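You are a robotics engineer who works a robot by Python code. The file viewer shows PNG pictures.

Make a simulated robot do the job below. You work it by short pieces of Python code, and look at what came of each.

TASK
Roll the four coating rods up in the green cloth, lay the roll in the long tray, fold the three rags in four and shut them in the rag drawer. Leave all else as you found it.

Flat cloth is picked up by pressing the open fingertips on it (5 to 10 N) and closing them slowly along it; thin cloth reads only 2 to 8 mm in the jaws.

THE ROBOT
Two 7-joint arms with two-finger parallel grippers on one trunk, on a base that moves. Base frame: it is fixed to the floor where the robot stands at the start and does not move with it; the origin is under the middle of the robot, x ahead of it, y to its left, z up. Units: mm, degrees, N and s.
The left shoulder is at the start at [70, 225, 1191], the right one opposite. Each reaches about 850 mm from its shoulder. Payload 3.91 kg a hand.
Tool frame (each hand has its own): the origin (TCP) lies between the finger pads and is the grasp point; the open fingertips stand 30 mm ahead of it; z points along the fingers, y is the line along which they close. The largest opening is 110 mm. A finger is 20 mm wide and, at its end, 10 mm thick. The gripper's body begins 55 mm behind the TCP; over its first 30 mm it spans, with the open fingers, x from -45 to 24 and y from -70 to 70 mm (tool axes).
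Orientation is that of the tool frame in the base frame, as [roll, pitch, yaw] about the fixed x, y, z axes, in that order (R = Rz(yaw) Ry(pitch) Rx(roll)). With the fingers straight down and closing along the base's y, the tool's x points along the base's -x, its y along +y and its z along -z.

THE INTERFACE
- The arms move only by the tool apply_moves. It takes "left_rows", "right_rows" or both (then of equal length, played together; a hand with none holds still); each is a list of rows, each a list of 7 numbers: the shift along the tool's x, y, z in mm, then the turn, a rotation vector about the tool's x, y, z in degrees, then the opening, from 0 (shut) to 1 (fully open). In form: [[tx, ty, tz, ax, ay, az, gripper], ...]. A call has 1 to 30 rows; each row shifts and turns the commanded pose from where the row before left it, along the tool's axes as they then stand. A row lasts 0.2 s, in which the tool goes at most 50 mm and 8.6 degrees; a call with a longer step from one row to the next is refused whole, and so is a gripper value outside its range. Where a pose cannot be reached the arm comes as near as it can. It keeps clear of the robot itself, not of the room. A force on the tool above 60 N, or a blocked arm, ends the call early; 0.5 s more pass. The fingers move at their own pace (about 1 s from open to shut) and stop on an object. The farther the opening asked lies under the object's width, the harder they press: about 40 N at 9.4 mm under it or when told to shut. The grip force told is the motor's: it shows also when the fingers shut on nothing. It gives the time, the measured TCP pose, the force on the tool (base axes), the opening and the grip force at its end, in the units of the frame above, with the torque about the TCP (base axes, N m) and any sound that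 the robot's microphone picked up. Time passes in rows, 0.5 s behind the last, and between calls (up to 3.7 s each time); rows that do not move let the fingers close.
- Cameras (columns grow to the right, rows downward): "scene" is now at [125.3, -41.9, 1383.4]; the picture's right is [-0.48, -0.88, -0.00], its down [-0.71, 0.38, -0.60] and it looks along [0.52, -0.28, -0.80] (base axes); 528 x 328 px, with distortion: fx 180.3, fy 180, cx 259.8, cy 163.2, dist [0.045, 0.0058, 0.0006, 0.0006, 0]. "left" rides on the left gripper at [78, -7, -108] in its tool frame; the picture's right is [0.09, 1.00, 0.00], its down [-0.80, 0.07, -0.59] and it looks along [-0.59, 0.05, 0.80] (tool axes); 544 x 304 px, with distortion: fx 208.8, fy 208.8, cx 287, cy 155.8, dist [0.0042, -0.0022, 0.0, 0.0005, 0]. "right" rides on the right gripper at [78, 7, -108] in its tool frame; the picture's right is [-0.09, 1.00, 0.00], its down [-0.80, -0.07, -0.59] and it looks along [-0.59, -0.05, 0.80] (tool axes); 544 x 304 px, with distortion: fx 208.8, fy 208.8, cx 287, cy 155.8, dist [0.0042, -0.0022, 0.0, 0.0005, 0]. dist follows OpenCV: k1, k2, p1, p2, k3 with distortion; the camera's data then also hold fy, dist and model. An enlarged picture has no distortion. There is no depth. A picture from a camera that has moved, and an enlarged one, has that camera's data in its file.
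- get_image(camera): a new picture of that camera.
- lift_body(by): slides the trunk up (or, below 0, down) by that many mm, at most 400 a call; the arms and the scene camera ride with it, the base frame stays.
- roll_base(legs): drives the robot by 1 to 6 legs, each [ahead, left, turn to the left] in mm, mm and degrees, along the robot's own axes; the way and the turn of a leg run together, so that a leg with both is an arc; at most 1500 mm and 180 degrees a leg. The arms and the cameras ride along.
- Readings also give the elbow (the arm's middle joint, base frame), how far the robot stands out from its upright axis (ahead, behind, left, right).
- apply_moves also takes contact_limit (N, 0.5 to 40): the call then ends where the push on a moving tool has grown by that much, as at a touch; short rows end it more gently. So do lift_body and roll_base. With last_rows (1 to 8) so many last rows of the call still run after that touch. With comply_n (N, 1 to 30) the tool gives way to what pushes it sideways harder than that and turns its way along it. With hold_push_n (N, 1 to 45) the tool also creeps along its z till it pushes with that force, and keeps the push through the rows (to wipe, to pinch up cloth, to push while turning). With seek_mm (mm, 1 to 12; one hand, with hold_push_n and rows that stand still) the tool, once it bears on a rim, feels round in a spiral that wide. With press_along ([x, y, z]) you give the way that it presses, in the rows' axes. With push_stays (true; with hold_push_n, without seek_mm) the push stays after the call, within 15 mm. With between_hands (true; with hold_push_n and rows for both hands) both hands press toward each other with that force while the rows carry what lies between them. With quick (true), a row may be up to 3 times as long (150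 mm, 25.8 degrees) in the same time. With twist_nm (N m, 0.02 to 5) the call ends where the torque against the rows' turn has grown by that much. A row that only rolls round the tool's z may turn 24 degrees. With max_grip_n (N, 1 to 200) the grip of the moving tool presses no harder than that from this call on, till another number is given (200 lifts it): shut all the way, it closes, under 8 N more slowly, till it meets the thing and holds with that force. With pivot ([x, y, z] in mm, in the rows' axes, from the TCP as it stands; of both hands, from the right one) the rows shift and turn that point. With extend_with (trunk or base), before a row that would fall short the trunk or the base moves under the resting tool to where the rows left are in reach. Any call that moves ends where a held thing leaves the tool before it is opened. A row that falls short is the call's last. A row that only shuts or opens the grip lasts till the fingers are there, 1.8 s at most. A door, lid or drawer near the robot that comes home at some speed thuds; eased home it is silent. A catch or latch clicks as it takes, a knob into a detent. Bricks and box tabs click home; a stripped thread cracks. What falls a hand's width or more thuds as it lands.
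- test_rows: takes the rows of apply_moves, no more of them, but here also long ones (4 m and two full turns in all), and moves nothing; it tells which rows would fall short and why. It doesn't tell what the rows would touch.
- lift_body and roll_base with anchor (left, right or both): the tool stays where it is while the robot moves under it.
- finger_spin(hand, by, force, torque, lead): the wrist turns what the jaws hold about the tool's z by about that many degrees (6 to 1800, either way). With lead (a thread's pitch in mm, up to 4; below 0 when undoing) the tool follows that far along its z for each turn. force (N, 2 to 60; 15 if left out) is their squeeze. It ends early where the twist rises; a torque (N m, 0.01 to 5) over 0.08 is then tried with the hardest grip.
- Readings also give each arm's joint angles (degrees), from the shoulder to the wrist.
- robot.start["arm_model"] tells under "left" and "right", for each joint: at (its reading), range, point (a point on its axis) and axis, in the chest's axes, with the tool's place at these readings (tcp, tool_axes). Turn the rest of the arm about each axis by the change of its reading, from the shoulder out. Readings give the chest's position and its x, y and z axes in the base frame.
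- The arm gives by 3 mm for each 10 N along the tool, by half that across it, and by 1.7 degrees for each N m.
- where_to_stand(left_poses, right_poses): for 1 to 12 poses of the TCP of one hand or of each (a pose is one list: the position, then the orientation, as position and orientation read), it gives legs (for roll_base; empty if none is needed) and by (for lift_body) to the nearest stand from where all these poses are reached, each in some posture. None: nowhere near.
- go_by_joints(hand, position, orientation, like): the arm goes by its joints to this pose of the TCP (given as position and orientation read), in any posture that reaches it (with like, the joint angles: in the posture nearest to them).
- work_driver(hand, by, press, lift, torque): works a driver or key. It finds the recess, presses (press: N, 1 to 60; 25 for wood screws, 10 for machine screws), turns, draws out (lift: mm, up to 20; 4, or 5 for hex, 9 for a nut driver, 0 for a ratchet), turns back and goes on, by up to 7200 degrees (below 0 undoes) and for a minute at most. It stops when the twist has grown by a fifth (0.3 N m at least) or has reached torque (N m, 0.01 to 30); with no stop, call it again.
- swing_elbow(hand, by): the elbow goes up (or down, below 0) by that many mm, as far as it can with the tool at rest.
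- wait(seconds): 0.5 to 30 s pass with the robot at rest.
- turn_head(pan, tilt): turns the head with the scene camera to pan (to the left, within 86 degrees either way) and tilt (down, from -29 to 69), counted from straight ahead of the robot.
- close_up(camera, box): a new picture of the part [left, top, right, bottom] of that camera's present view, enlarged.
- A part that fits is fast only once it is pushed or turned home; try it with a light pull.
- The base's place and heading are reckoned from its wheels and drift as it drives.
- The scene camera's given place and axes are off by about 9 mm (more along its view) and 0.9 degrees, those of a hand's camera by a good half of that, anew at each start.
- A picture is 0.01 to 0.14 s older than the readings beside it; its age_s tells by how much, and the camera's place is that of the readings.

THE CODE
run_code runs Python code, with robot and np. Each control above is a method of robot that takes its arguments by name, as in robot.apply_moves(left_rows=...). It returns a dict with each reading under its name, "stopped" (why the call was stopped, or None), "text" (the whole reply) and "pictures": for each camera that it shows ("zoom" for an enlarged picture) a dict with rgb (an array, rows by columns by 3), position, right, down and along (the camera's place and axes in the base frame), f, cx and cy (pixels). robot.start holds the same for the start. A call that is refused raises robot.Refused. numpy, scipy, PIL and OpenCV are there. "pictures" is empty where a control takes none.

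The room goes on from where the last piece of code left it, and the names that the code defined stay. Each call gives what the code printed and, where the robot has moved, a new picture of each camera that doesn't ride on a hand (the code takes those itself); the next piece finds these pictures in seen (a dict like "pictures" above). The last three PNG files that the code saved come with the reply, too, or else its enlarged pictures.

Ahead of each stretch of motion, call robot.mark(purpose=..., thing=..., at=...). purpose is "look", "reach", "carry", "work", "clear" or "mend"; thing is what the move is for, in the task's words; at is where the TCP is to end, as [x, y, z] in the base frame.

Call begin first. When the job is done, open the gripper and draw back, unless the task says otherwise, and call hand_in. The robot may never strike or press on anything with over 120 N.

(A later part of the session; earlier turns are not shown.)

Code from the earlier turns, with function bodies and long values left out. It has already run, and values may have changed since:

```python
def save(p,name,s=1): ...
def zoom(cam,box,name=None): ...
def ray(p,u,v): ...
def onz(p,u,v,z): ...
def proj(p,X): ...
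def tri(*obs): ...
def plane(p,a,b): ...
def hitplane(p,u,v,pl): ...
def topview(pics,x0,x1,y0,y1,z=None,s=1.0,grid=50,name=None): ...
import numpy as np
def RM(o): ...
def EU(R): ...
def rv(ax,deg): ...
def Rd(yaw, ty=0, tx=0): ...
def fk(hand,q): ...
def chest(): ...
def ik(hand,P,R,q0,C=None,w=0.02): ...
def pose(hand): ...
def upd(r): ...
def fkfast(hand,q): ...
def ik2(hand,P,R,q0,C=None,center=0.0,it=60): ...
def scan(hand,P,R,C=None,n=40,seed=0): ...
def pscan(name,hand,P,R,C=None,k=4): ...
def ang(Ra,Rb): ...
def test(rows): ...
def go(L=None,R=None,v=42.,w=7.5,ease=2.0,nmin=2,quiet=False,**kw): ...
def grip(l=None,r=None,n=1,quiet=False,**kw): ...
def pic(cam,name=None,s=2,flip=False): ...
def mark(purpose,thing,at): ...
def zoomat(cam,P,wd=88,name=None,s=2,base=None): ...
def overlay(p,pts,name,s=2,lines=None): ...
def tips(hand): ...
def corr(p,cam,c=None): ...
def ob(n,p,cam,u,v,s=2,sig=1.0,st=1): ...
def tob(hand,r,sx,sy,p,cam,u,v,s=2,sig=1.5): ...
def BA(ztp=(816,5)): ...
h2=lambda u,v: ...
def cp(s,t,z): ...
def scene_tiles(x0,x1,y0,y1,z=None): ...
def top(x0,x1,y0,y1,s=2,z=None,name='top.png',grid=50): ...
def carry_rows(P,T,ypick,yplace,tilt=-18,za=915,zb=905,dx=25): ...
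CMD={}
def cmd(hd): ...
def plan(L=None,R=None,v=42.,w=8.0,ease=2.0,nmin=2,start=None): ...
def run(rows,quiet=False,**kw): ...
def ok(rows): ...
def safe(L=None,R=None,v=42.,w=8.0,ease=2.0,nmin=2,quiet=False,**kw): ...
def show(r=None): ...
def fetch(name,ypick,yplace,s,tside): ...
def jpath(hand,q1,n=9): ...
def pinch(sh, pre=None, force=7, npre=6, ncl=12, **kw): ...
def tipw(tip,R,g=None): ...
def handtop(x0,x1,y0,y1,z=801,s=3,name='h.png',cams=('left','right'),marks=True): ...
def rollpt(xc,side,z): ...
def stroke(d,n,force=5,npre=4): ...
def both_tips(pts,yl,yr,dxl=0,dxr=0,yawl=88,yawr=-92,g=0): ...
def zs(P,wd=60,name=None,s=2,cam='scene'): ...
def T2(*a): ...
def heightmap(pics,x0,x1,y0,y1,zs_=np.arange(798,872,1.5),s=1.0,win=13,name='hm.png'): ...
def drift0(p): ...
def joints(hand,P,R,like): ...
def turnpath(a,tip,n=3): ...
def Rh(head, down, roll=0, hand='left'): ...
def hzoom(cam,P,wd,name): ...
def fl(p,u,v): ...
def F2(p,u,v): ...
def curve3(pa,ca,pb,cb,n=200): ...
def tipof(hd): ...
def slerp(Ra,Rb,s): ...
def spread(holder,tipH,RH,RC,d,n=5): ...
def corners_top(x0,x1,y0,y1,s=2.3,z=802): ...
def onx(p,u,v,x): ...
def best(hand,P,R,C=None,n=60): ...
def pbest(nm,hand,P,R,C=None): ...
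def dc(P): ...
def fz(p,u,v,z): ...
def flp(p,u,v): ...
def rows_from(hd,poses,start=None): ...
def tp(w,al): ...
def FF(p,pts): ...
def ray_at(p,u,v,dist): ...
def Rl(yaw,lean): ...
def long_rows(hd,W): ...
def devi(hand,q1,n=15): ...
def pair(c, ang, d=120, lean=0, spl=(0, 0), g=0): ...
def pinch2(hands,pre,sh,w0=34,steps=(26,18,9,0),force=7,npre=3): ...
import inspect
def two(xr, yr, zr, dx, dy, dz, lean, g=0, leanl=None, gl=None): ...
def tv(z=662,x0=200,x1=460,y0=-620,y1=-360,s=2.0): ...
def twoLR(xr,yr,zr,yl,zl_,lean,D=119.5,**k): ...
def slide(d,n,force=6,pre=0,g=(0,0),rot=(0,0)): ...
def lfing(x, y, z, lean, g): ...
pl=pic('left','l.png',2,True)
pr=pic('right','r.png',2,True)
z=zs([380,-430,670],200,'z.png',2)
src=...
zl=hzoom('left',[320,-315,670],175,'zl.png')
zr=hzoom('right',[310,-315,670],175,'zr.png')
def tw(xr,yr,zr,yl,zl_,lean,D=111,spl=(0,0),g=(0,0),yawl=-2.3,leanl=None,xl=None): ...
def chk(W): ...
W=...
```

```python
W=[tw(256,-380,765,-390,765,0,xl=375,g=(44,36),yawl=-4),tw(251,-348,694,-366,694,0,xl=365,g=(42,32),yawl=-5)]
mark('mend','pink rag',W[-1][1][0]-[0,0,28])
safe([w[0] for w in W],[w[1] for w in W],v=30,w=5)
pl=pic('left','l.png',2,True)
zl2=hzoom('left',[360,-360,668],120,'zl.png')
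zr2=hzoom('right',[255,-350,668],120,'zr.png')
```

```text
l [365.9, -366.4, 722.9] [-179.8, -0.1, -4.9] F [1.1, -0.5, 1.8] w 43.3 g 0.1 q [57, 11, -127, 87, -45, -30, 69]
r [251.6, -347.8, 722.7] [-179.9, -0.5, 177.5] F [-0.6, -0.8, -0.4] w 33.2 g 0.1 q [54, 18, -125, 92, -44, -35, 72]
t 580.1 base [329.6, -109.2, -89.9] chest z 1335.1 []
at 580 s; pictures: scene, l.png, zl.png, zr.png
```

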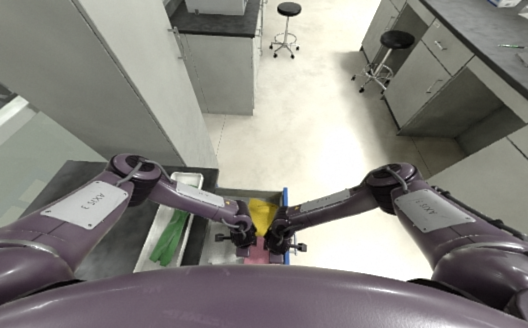

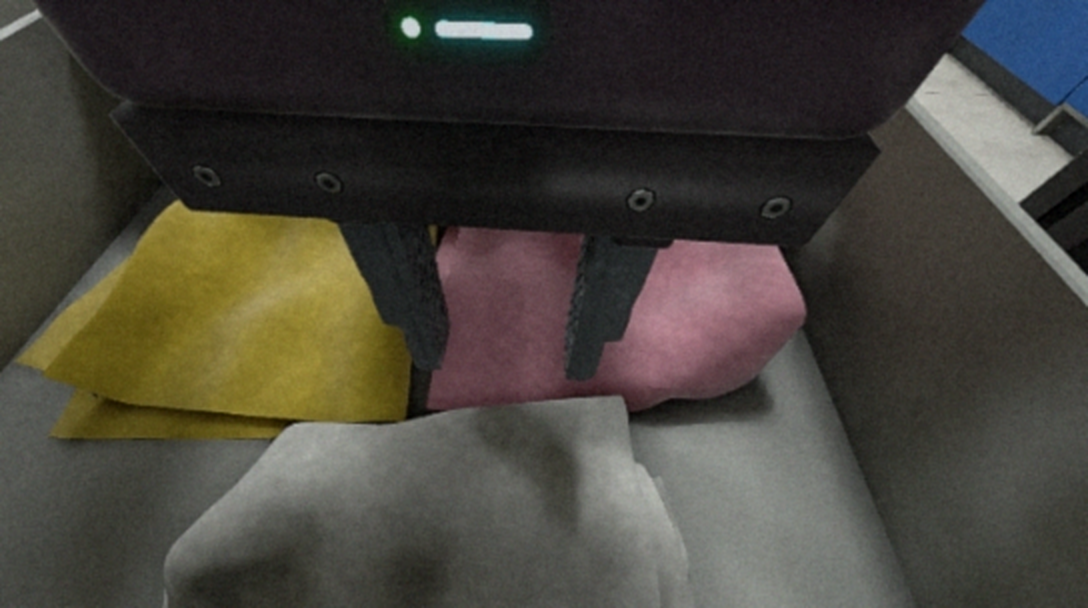

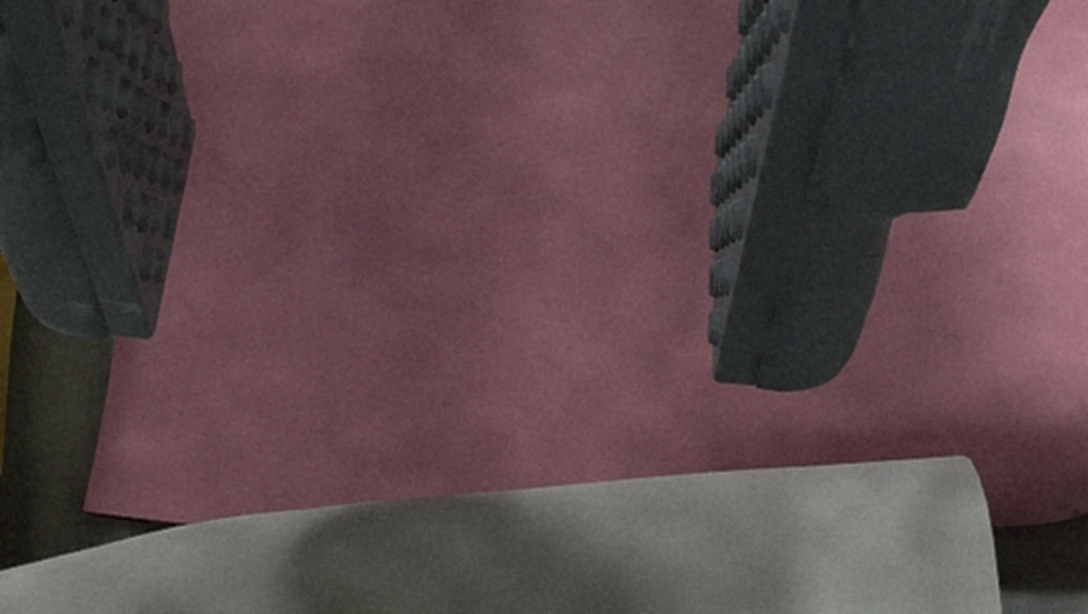

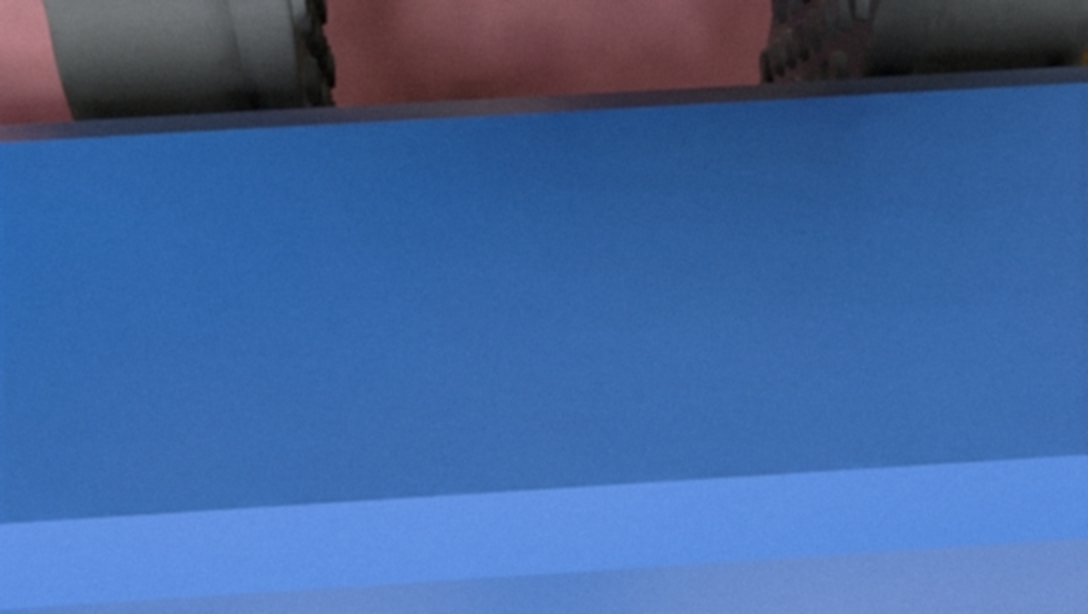

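```python
print('white corner',T2(F2(zl,572,541),F2(zl2,965,457)))
print('pink corner',T2(F2(zl,181,552),F2(zl2,85,512)))
print('white edge');curve3(zl2,FF(zl2,[(200,521),(400,499),(600,480),(800,465)]),zl,FF(zl,[(150,586),(235,563),(330,553),(430,546),(572,541)]))
H_,C_=heightmap2([zl2,zl],330,390,-405,-315,zs_=np.arange(657,690,0.6),s=2.5,win=21,name='hm.png')
for x in (345,355,365,372):
    print(x,[ (y,round(float(H_[int((390-x)*2.5),int((-315-y)*2.5)])-660,1),round(float(C_[int((390-x)*2.5),int((-315-y)*2.5)]),1)) for y in (-325,-335,-345,-355,-365,-375,-385,-393)])
```

```text
white corner (array([ 376.2, -320.5,  674.1]), [0.0, 0.0])
pink corner (array([ 376.2, -399.8,  661.9]), [0.0, 0.0])
white edge
(887, 92) (array([ 381.6, -387.4,  673.4]), [0.0, 0.0]) [838.2  51.5]
(687, 114) (array([ 379.1, -370.2,  672.1]), [0.0, 0.0]) [758.   59.9]
(487, 133) (array([ 377.6, -352.6,  672.4]), [0.0, 0.0]) [673.6  65.8]
(287, 148) (array([ 377. , -335.1,  674.3]), [0.1, 0.1]) [586.4  69.5]
345 [(-325, 27.6, 0.1), (-335, 27.6, 0.1), (-345, 15.6, 0.5), (-355, 9.6, 0.6), (-365, 2.4, 0.4), (-375, 11.4, 0.4), (-385, 12.6, 0.4), (-393, 21.6, 0.4)]
355 [(-325, -3.0, 0.3), (-335, 12.6, 0.1), (-345, 12.6, 0.3), (-355, 11.4, 0.5), (-365, 8.4, 0.5), (-375, 7.2, 0.5), (-385, 6.0, 0.4), (-393, 19.8, 0.3)]
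365 [(-325, -3.0, 0.4), (-335, 4.8, 0.3), (-345, 7.2, 0.5), (-355, 9.0, 0.6), (-365, 3.0, 0.4), (-375, 1.8, 0.3), (-385, 4.2, 0.5), (-393, 4.2, 0.3)]
372 [(-325, 10.8, 0.8), (-335, 9.6, 0.9), (-345, 9.6, 0.7), (-355, 7.8, 0.6), (-365, 9.0, 0.1), (-375, 4.2, 0.3), (-385, 4.8, 0.3), (-393, 3.6, 0.5)]
at 580 s; pictures: hm.png
```

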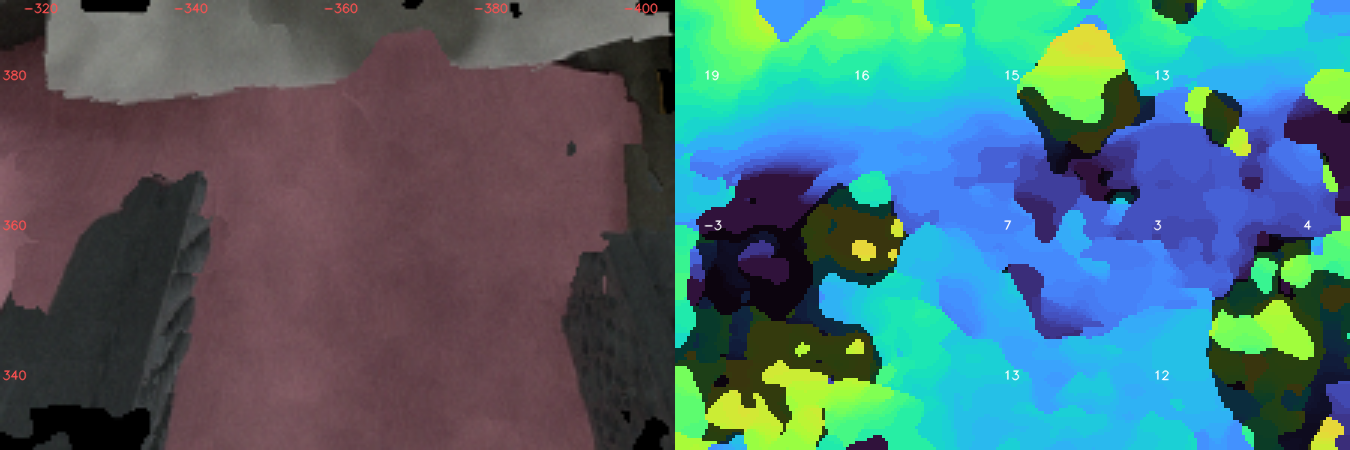

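```python
W=[tw(251,-350,673,-368,670,0,xl=364,g=(42,32),yawl=-5)]
mark('mend','pink rag',W[-1][1][0]-[0,0,8])
safe([w[0] for w in W],[w[1] for w in W],v=12,w=5,quiet=True)
rows={}
for hd,w0,steps in (('left',42,(32,22,11,0)),('right',32,(24,16,8,0))):
    P,R=pose(hd);dl=R.T@np.array([0,1.3,0])
    rows[hd+'_rows']=[[0,0,0,0,0,0,w0/110]]*5+[[*map(float,dl),0,0,0,g/110] for g in steps]+[[0,0,0,0,0,0,0.]]*4
run(rows,hold_push_n=8)
CMD.clear()
zl2=hzoom('left',[360,-360,668],120,'zl.png')
z=zs([300,-390,675],110,'z.png',2)
```

```text
l [364.6, -363.2, 692.9] [179.7, 0.2, -5.2] F [0.6, 0.3, 9.0] w 2.5 g 40.1 q [52, 11, -125, 80, -42, -31, 63]
r [252.3, -346.3, 693.9] [-179.5, 0.3, 177.4] F [0.4, -1.5, 7.7] w 2.1 g 39.6 q [51, 17, -126, 86, -38, -34, 68]
t 584.6 base [329.6, -109.2, -89.9] chest z 1334.7 []
at 585 s; pictures: scene, zl.png, z.png
```

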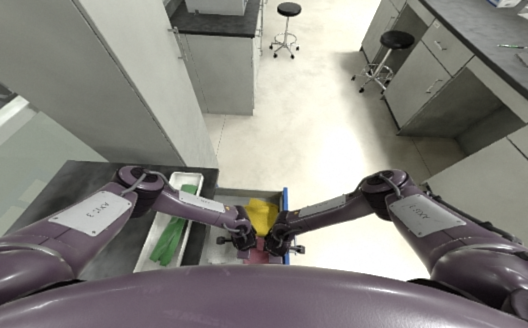

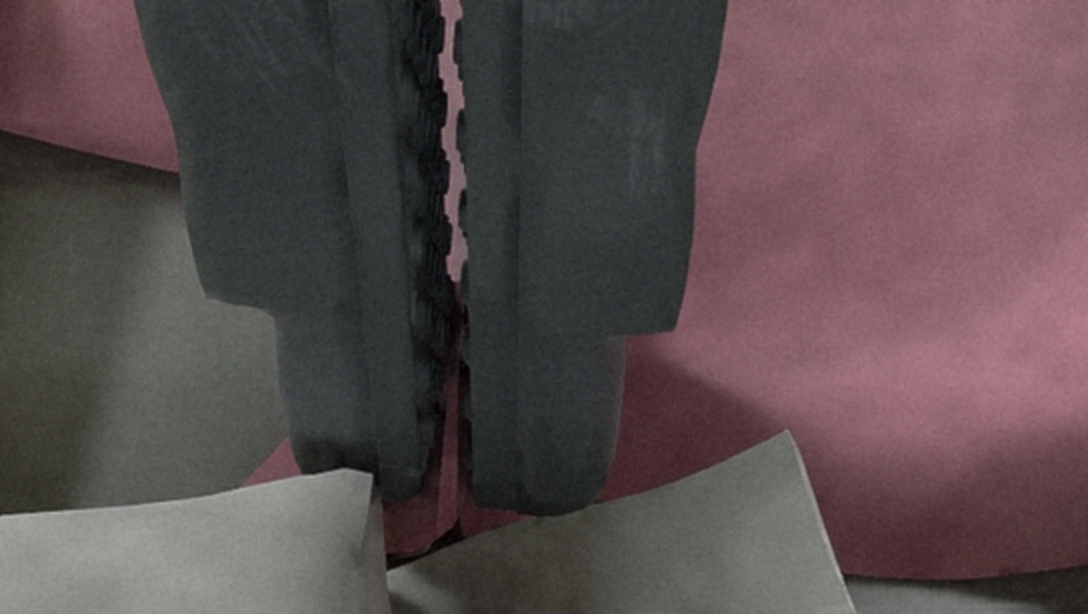

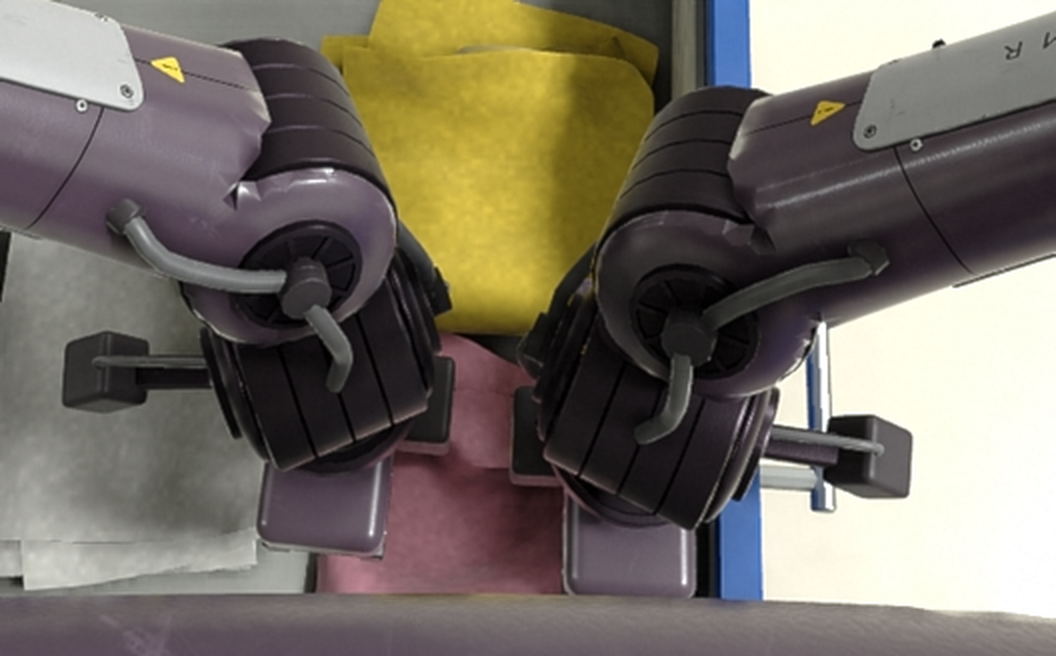

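```python
Pl,Rl_=pose('left');Pr,Rr_=pose('right')
mark('mend','pink rag',Pr+[0,4,24])
safe([(Pl+[-1,4,24],Rl_,0)],[(Pr+[0,4,24],Rr_,0)],v=8,w=5)
pl=pic('left','l.png',2,True)
zl2=hzoom('left',[360,-360,675],120,'zl.png')
z=zs([300,-390,675],110,'z.png',2)
```

```text
l [362.7, -360.0, 714.2] [179.8, 0.2, -5.2] F [1.2, -0.1, 1.3] w 2.3 g 40.1 q [53, 12, -123, 85, -45, -32, 65]
r [251.0, -342.3, 713.5] [-179.8, 0.1, 177.4] F [0.2, -0.9, -1.5] w 1.9 g 40.0 q [53, 19, -125, 91, -41, -36, 70]
t 586.9 base [329.6, -109.2, -89.9] chest z 1334.6 []
at 587 s; pictures: scene, l.png, zl.png, z.png
```

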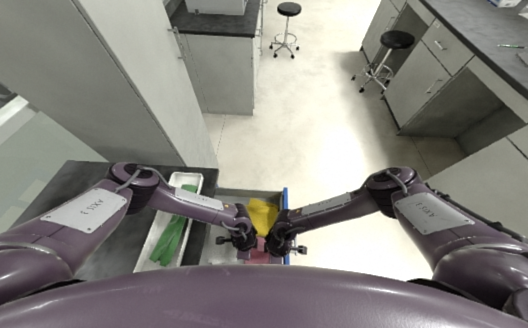

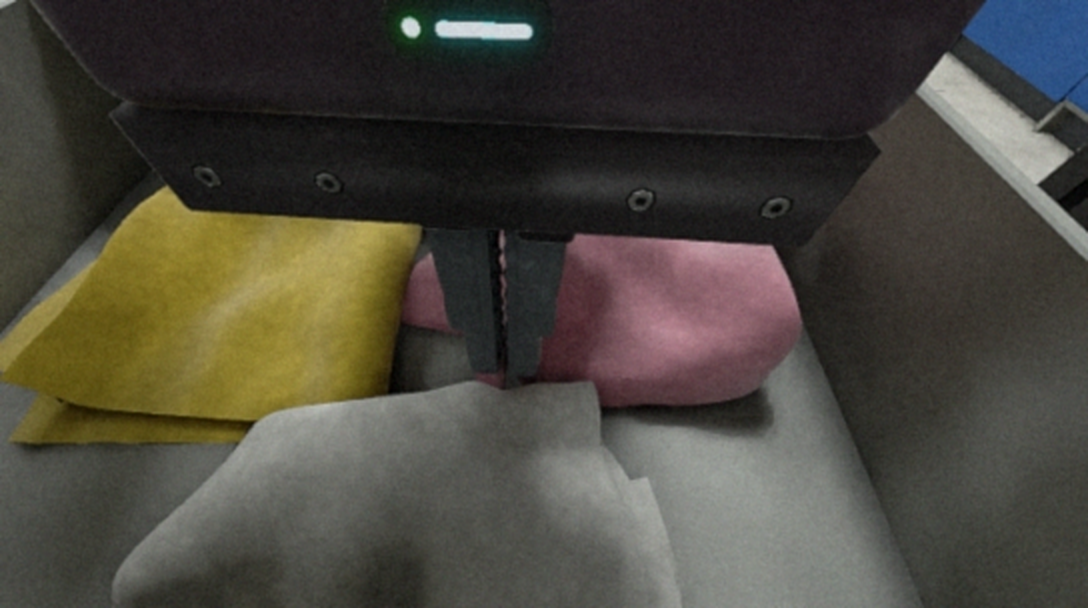

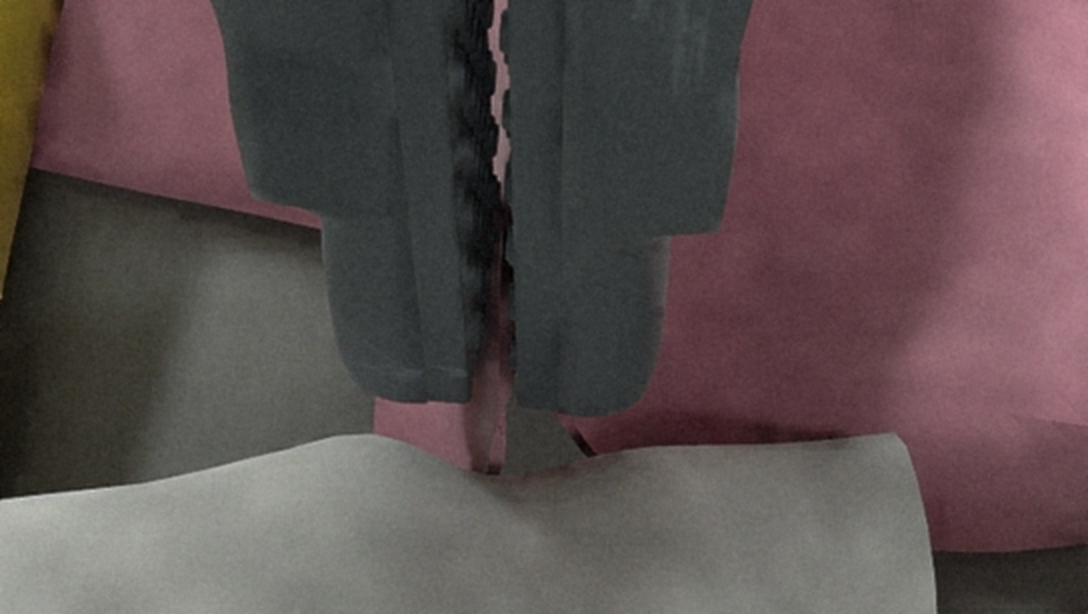

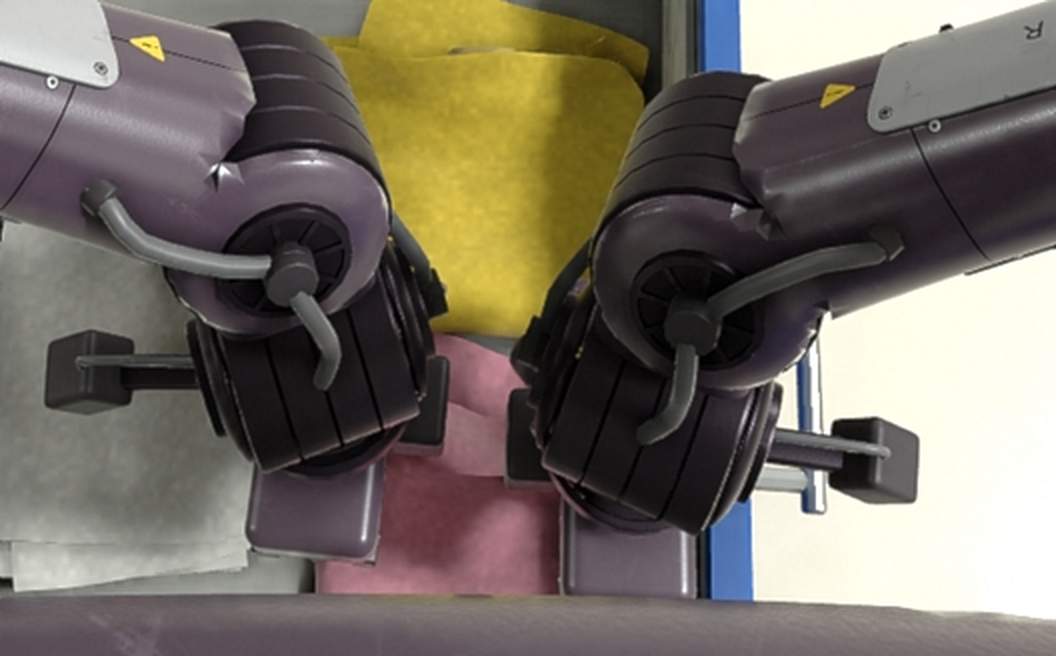

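```python
W=[tw(249,-336,700,-352,698,0,xl=359,yawl=-5),tw(249,-322,730,-335,730,2,xl=360,yawl=-5,spl=(3,0))]
mark('mend','pink rag',W[-1][1][0])
safe([w[0] for w in W],[w[1] for w in W],v=10,w=4)
pl=pic('left','l.png',2,True)
zl2=hzoom('left',[345,-340,700],150,'zl.png')
pr=pic('right','r.png',2,True)
```

```text
l [360.7, -334.6, 758.3] [178.1, 2.9, -5.1] F [1.9, 0.5, 0.3] w 2.3 g 39.8 q [56, 17, -123, 98, -46, -39, 70]
r [248.9, -320.8, 757.2] [-178.6, -0.2, 177.9] F [1.0, -0.4, -2.2] w 1.9 g 40.5 q [56, 22, -124, 102, -48, -42, 77]
t 589.1 base [329.6, -109.2, -89.9] chest z 1335.1 []
at 589 s; pictures: scene, l.png, zl.png, r.png
```

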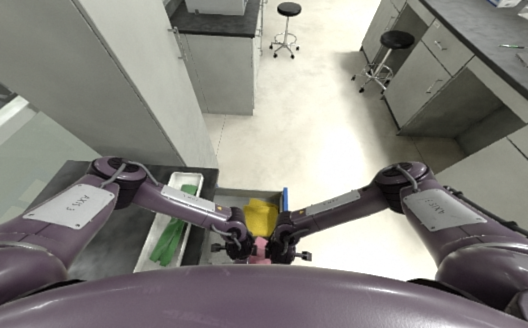

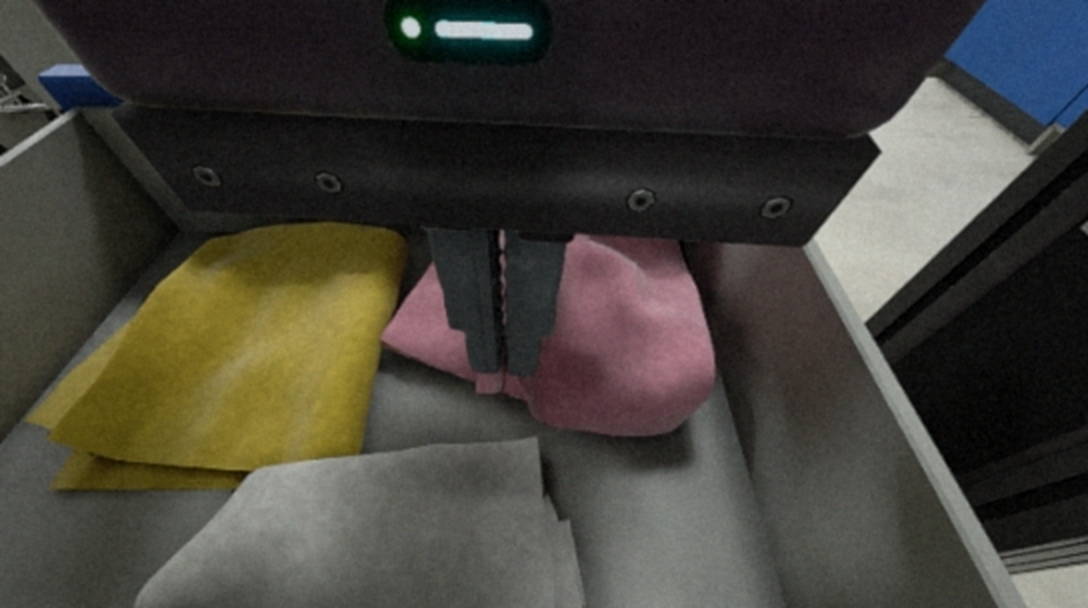

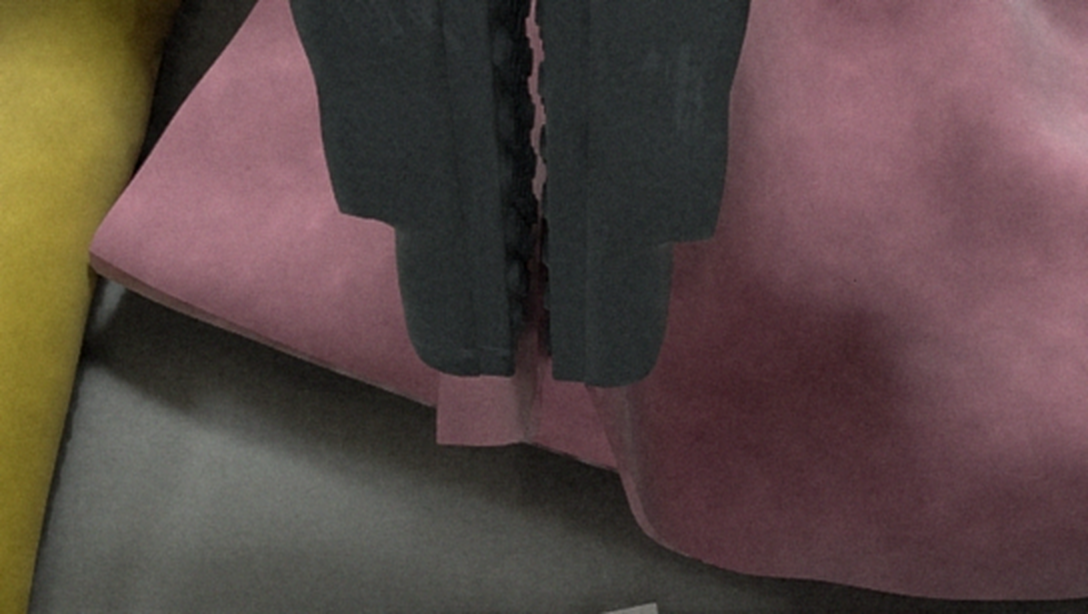

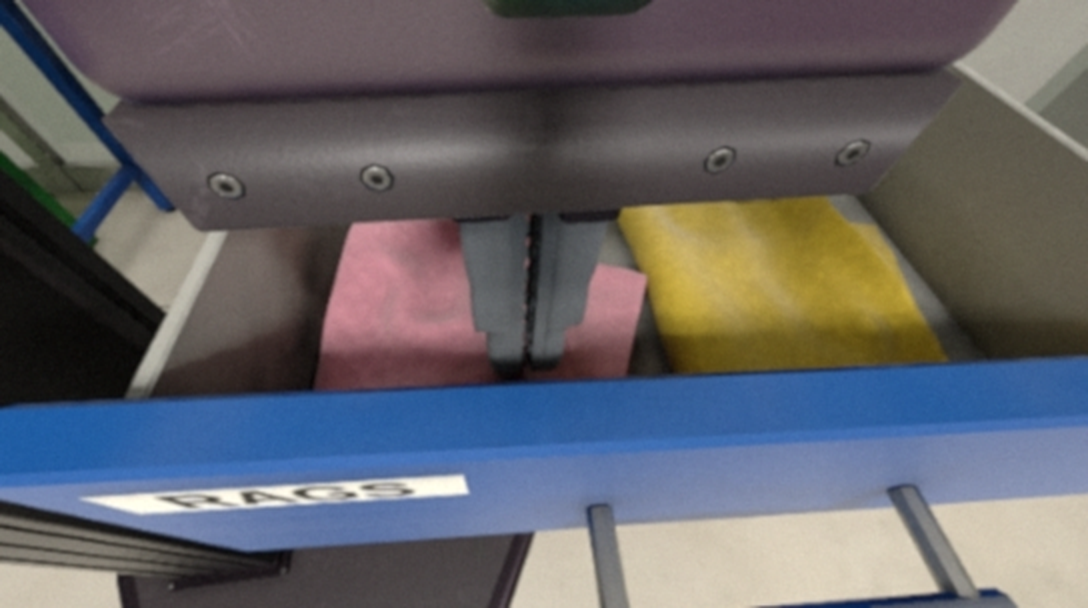

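```python
print('lower corner',T2(F2(zl2,90,255),F2(pr,645,275)))
print('lower hem');curve3(pr,FF(pr,[(641,300),(635,335),(628,370)]),zl2,FF(zl2,[(90,255),(130,180),(190,95),(258,0)]))
zr2=hzoom('right',[280,-345,700],130,'zr.png')
z=zs([290,-370,700],90,'z.png',2)
```

```text
lower corner (array([ 316.8, -407.9,  674.8]), [2.2, 2.2])
lower hem
(446, 307) (array([ 303.4, -405. ,  669.4]), [0.0, 0.0]) [966.8 414.5]
(452, 272) (array([ 278.1, -392.4,  673.9]), [0.0, 0.0]) [870.  555.7]
(459, 237) (array([ 261.1, -386.9,  668.3]), [2.0, 2.0]) [830.  611.6]
at 589 s; pictures: zr.png, z.png
```

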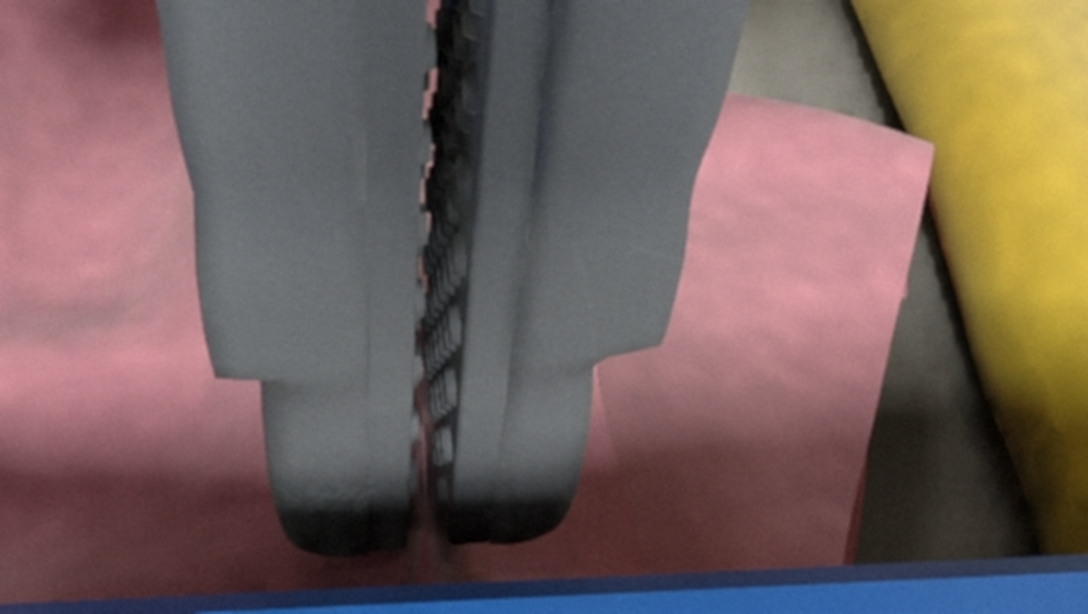

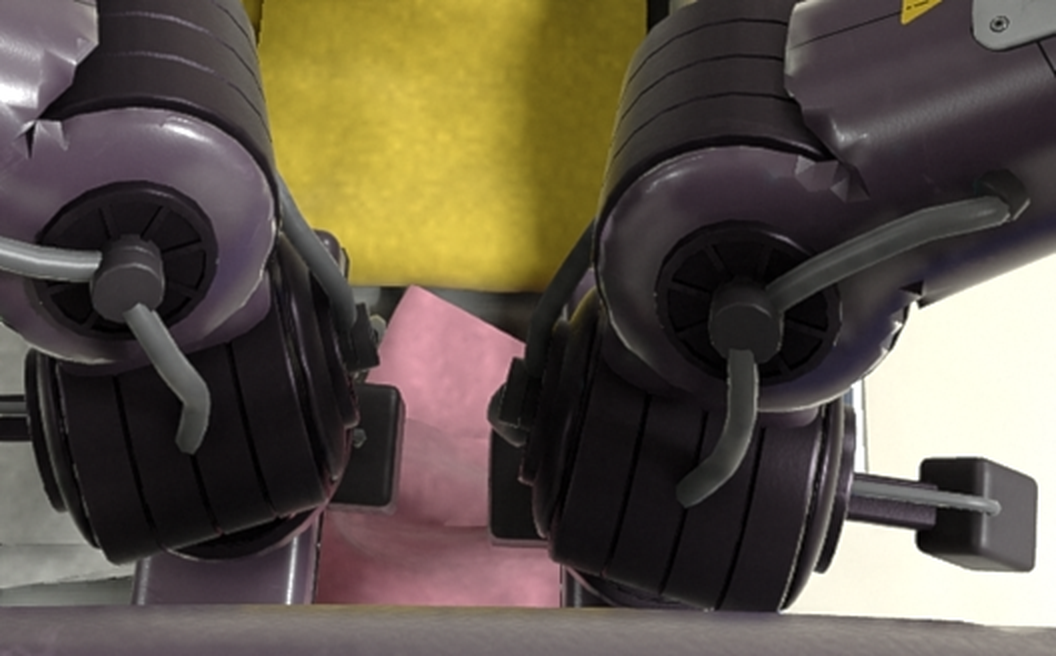

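```python
W=[tw(251,-308,778,-320,778,3,D=113,yawl=-4,spl=(5,2)),tw(254,-322,842,-332,842,6,D=113,yawl=-4,spl=(6,4)),tw(257,-355,900,-363,900,9,D=113,yawl=-3,spl=(6,4)),tw(258,-376,948,-383,948,12,D=113,yawl=-3,spl=(6,4))]
rows=plan([w[0] for w in W],[w[1] for w in W],v=20,w=4);print(ok(rows))
mark('mend','pink rag',W[-1][1][0])
safe([w[0] for w in W],[w[1] for w in W],v=20,w=4)
pl=pic('left','l.png',2,True)
pr=pic('right','r.png',2,True)
```

```text
True
l [374.1, -377.3, 976.1] [168.3, 5.8, -4.3] F [0.4, 0.5, 0.5] w 2.3 g 39.9 q [88, 21, -114, 135, -71, -31, 107]
r [256.3, -370.8, 975.4] [-168.4, 3.9, 178.5] F [-0.6, -2.3, -1.8] w 1.9 g 40.1 q [90, 20, -117, 137, -73, -31, 117]
t 592.2 base [329.6, -109.1, -89.9] chest z 1334.8 []
at 593 s; pictures: scene, l.png, r.png
```

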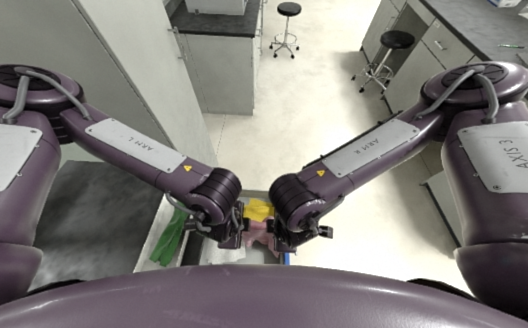

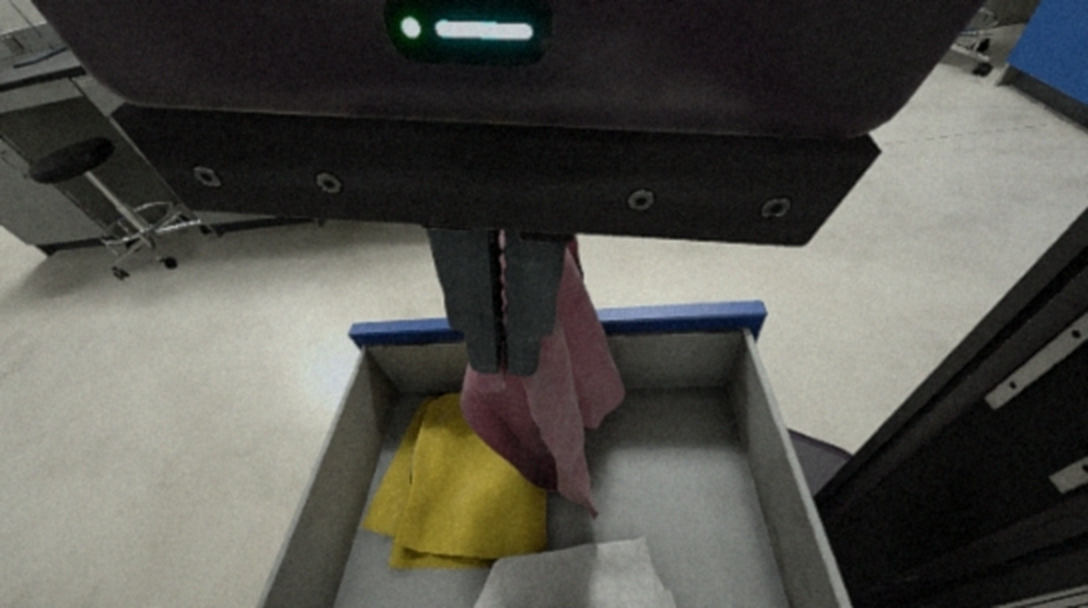

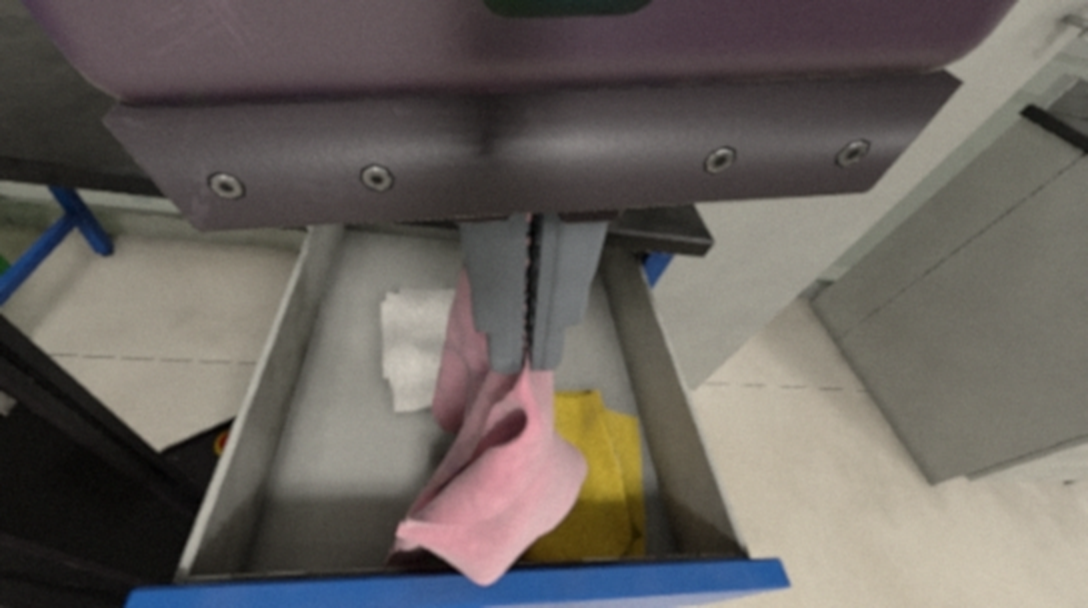

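```python
zl=hzoom('left',[300,-375,780],190,'zl.png');zr=hzoom('right',[260,-375,800],200,'zr.png')
z=zs([290,-380,800],130,'z.png',2)
```

```text
at 595 s; pictures: zl.png, zr.png, z.png
```

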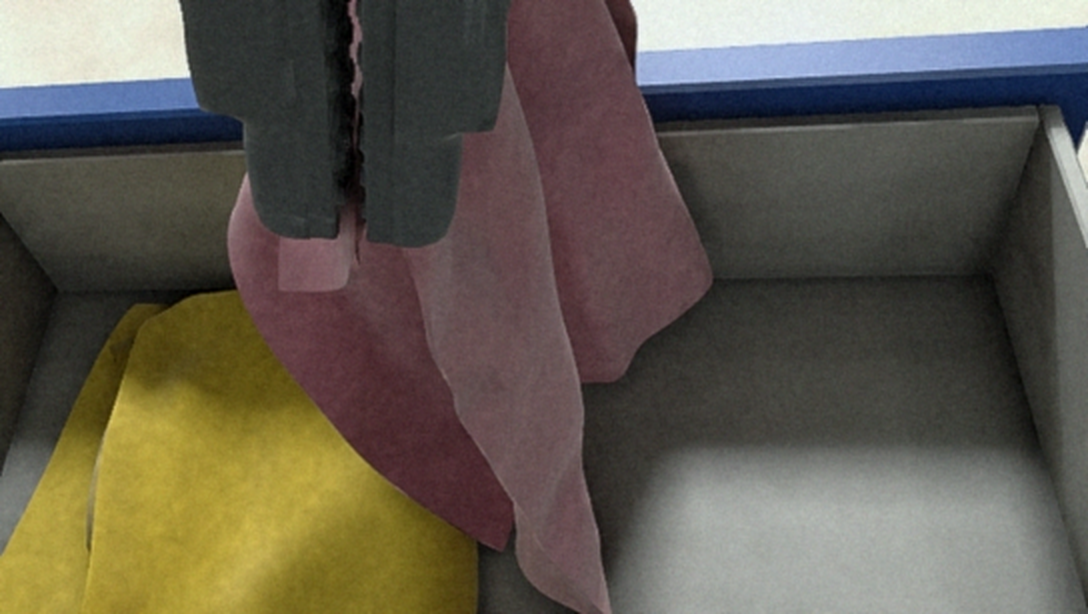

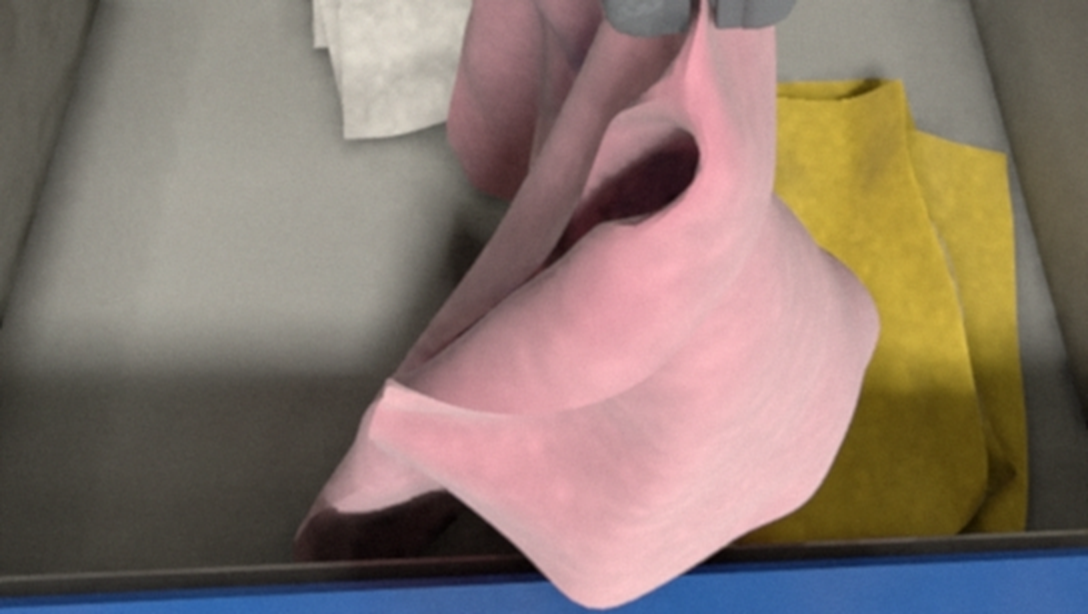

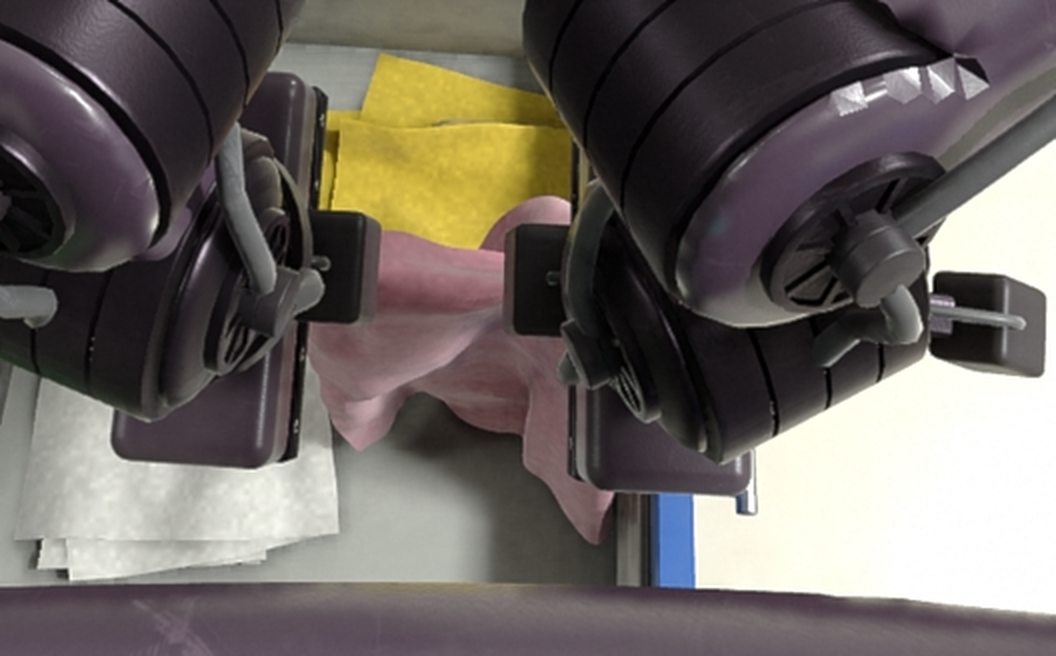

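```python
W=[tw(262,-420,1030,-424,1030,20,D=113,yawl=-2,spl=(6,4)),tw(268,-520,1096,-521,1096,30,D=113,yawl=-1,spl=(5,4))]
rows=plan([w[0] for w in W],[w[1] for w in W],v=34,w=5);print(ok(rows))
mark('mend','pink rag',W[-1][1][0])
safe([w[0] for w in W],[w[1] for w in W],v=34,w=5)
r=robot.lift_body(by=90);upd(r);CMD.clear();show()
pl=pic('left','l.png',2,True)
pr=pic('right','r.png',2,True)
z=zs([320,-520,950],150,'z.png',2)
```

```text
True
l [383.7, -506.5, 1120.8] [149.9, 4.3, -3.3] F [0.6, 0.5, 0.0] w 2.1 g 40.0 q [118, 26, -110, 136, -71, -18, 106]
r [267.9, -505.3, 1120.3] [-149.8, 3.4, 179.9] F [-0.9, -1.0, -0.9] w 1.9 g 40.5 q [123, 21, -114, 135, -69, -15, 113]
t 596.9 base [329.6, -109.1, -89.9] chest z 1335.7 []
l [383.8, -507.5, 1209.7] [150.0, 4.4, -3.3] F [1.6, 1.0, 0.8] w 2.1 g 39.6 q [118, 26, -110, 136, -71, -17, 106]
r [268.5, -506.1, 1209.5] [-149.9, 3.4, 179.9] F [-1.3, -2.0, -0.4] w 1.9 g 39.9 q [124, 21, -114, 135, -69, -15, 113]
t 598.6 base [329.6, -109.1, -89.9] chest z 1425.3 []
at 600 s; pictures: scene, l.png, r.png, z.png
```

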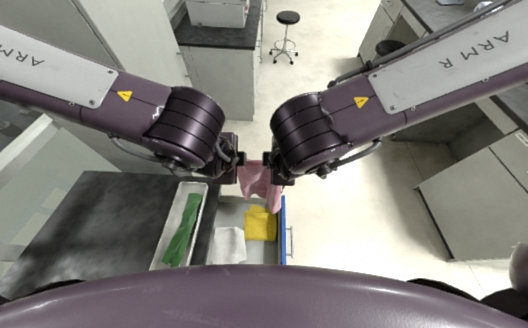

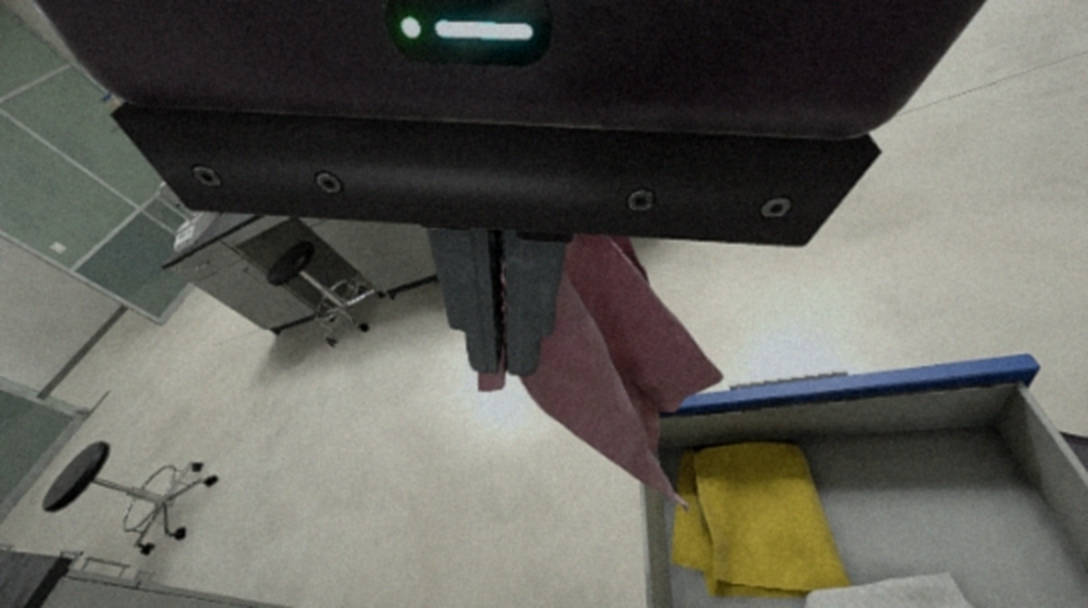

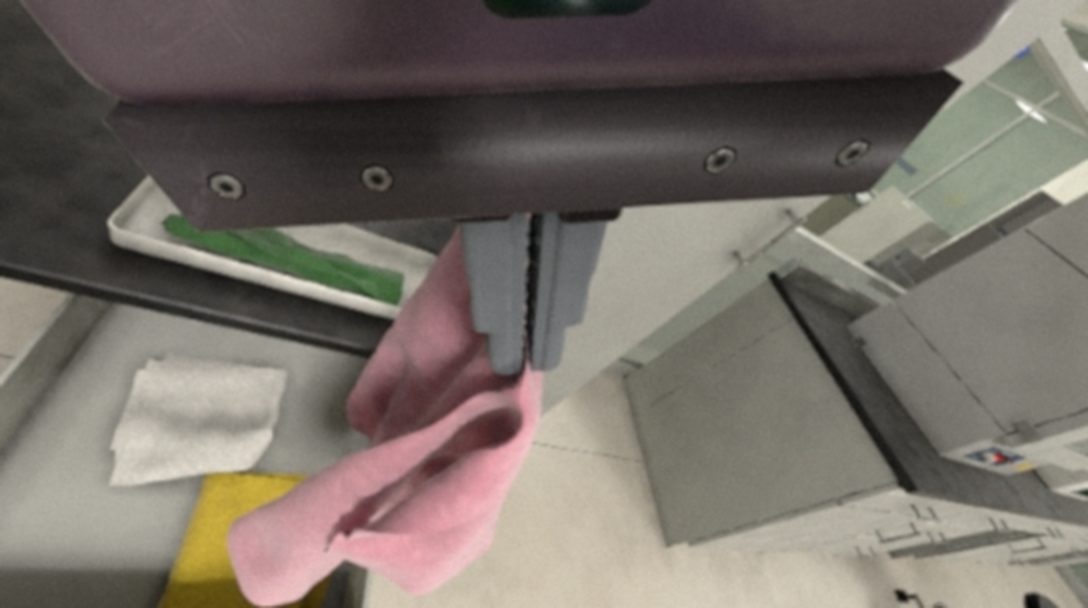

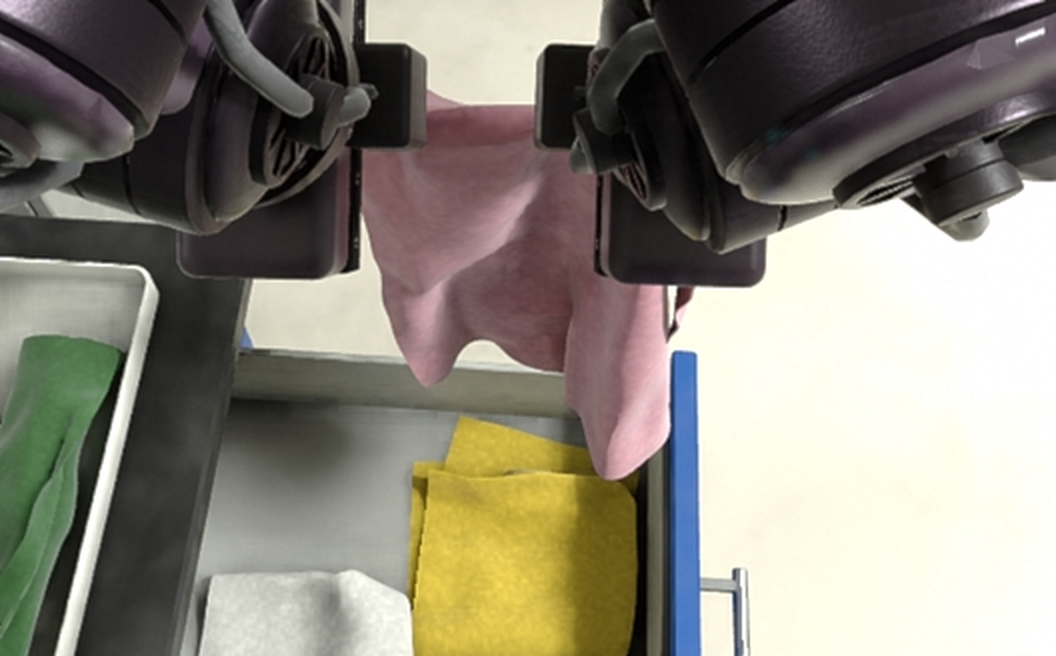

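```python
mark('mend','pink rag',[838,-58,1209])
r=robot.roll_base(legs=[[4,175,90]]);upd(r);CMD.clear();show()
pl=pic('left','l.png',2,True)
pr=pic('right','r.png',2,True)
z=zs([850,0,1000],150,'z.png',2)
```

```text
l [833.4, 68.6, 1210.6] [149.9, 4.3, 88.7] F [-1.3, 0.9, -0.2] w 2.1 g 40.2 q [118, 26, -110, 136, -71, -17, 106]
r [836.4, -47.1, 1210.3] [-149.9, 3.1, -88.2] F [0.8, 0.0, -1.3] w 1.9 g 40.2 q [124, 20, -114, 135, -69, -14, 113]
t 604.1 base [437.8, -5.5, 1.8] chest z 1425.3 []
at 605 s; pictures: scene, l.png, r.png, z.png
```

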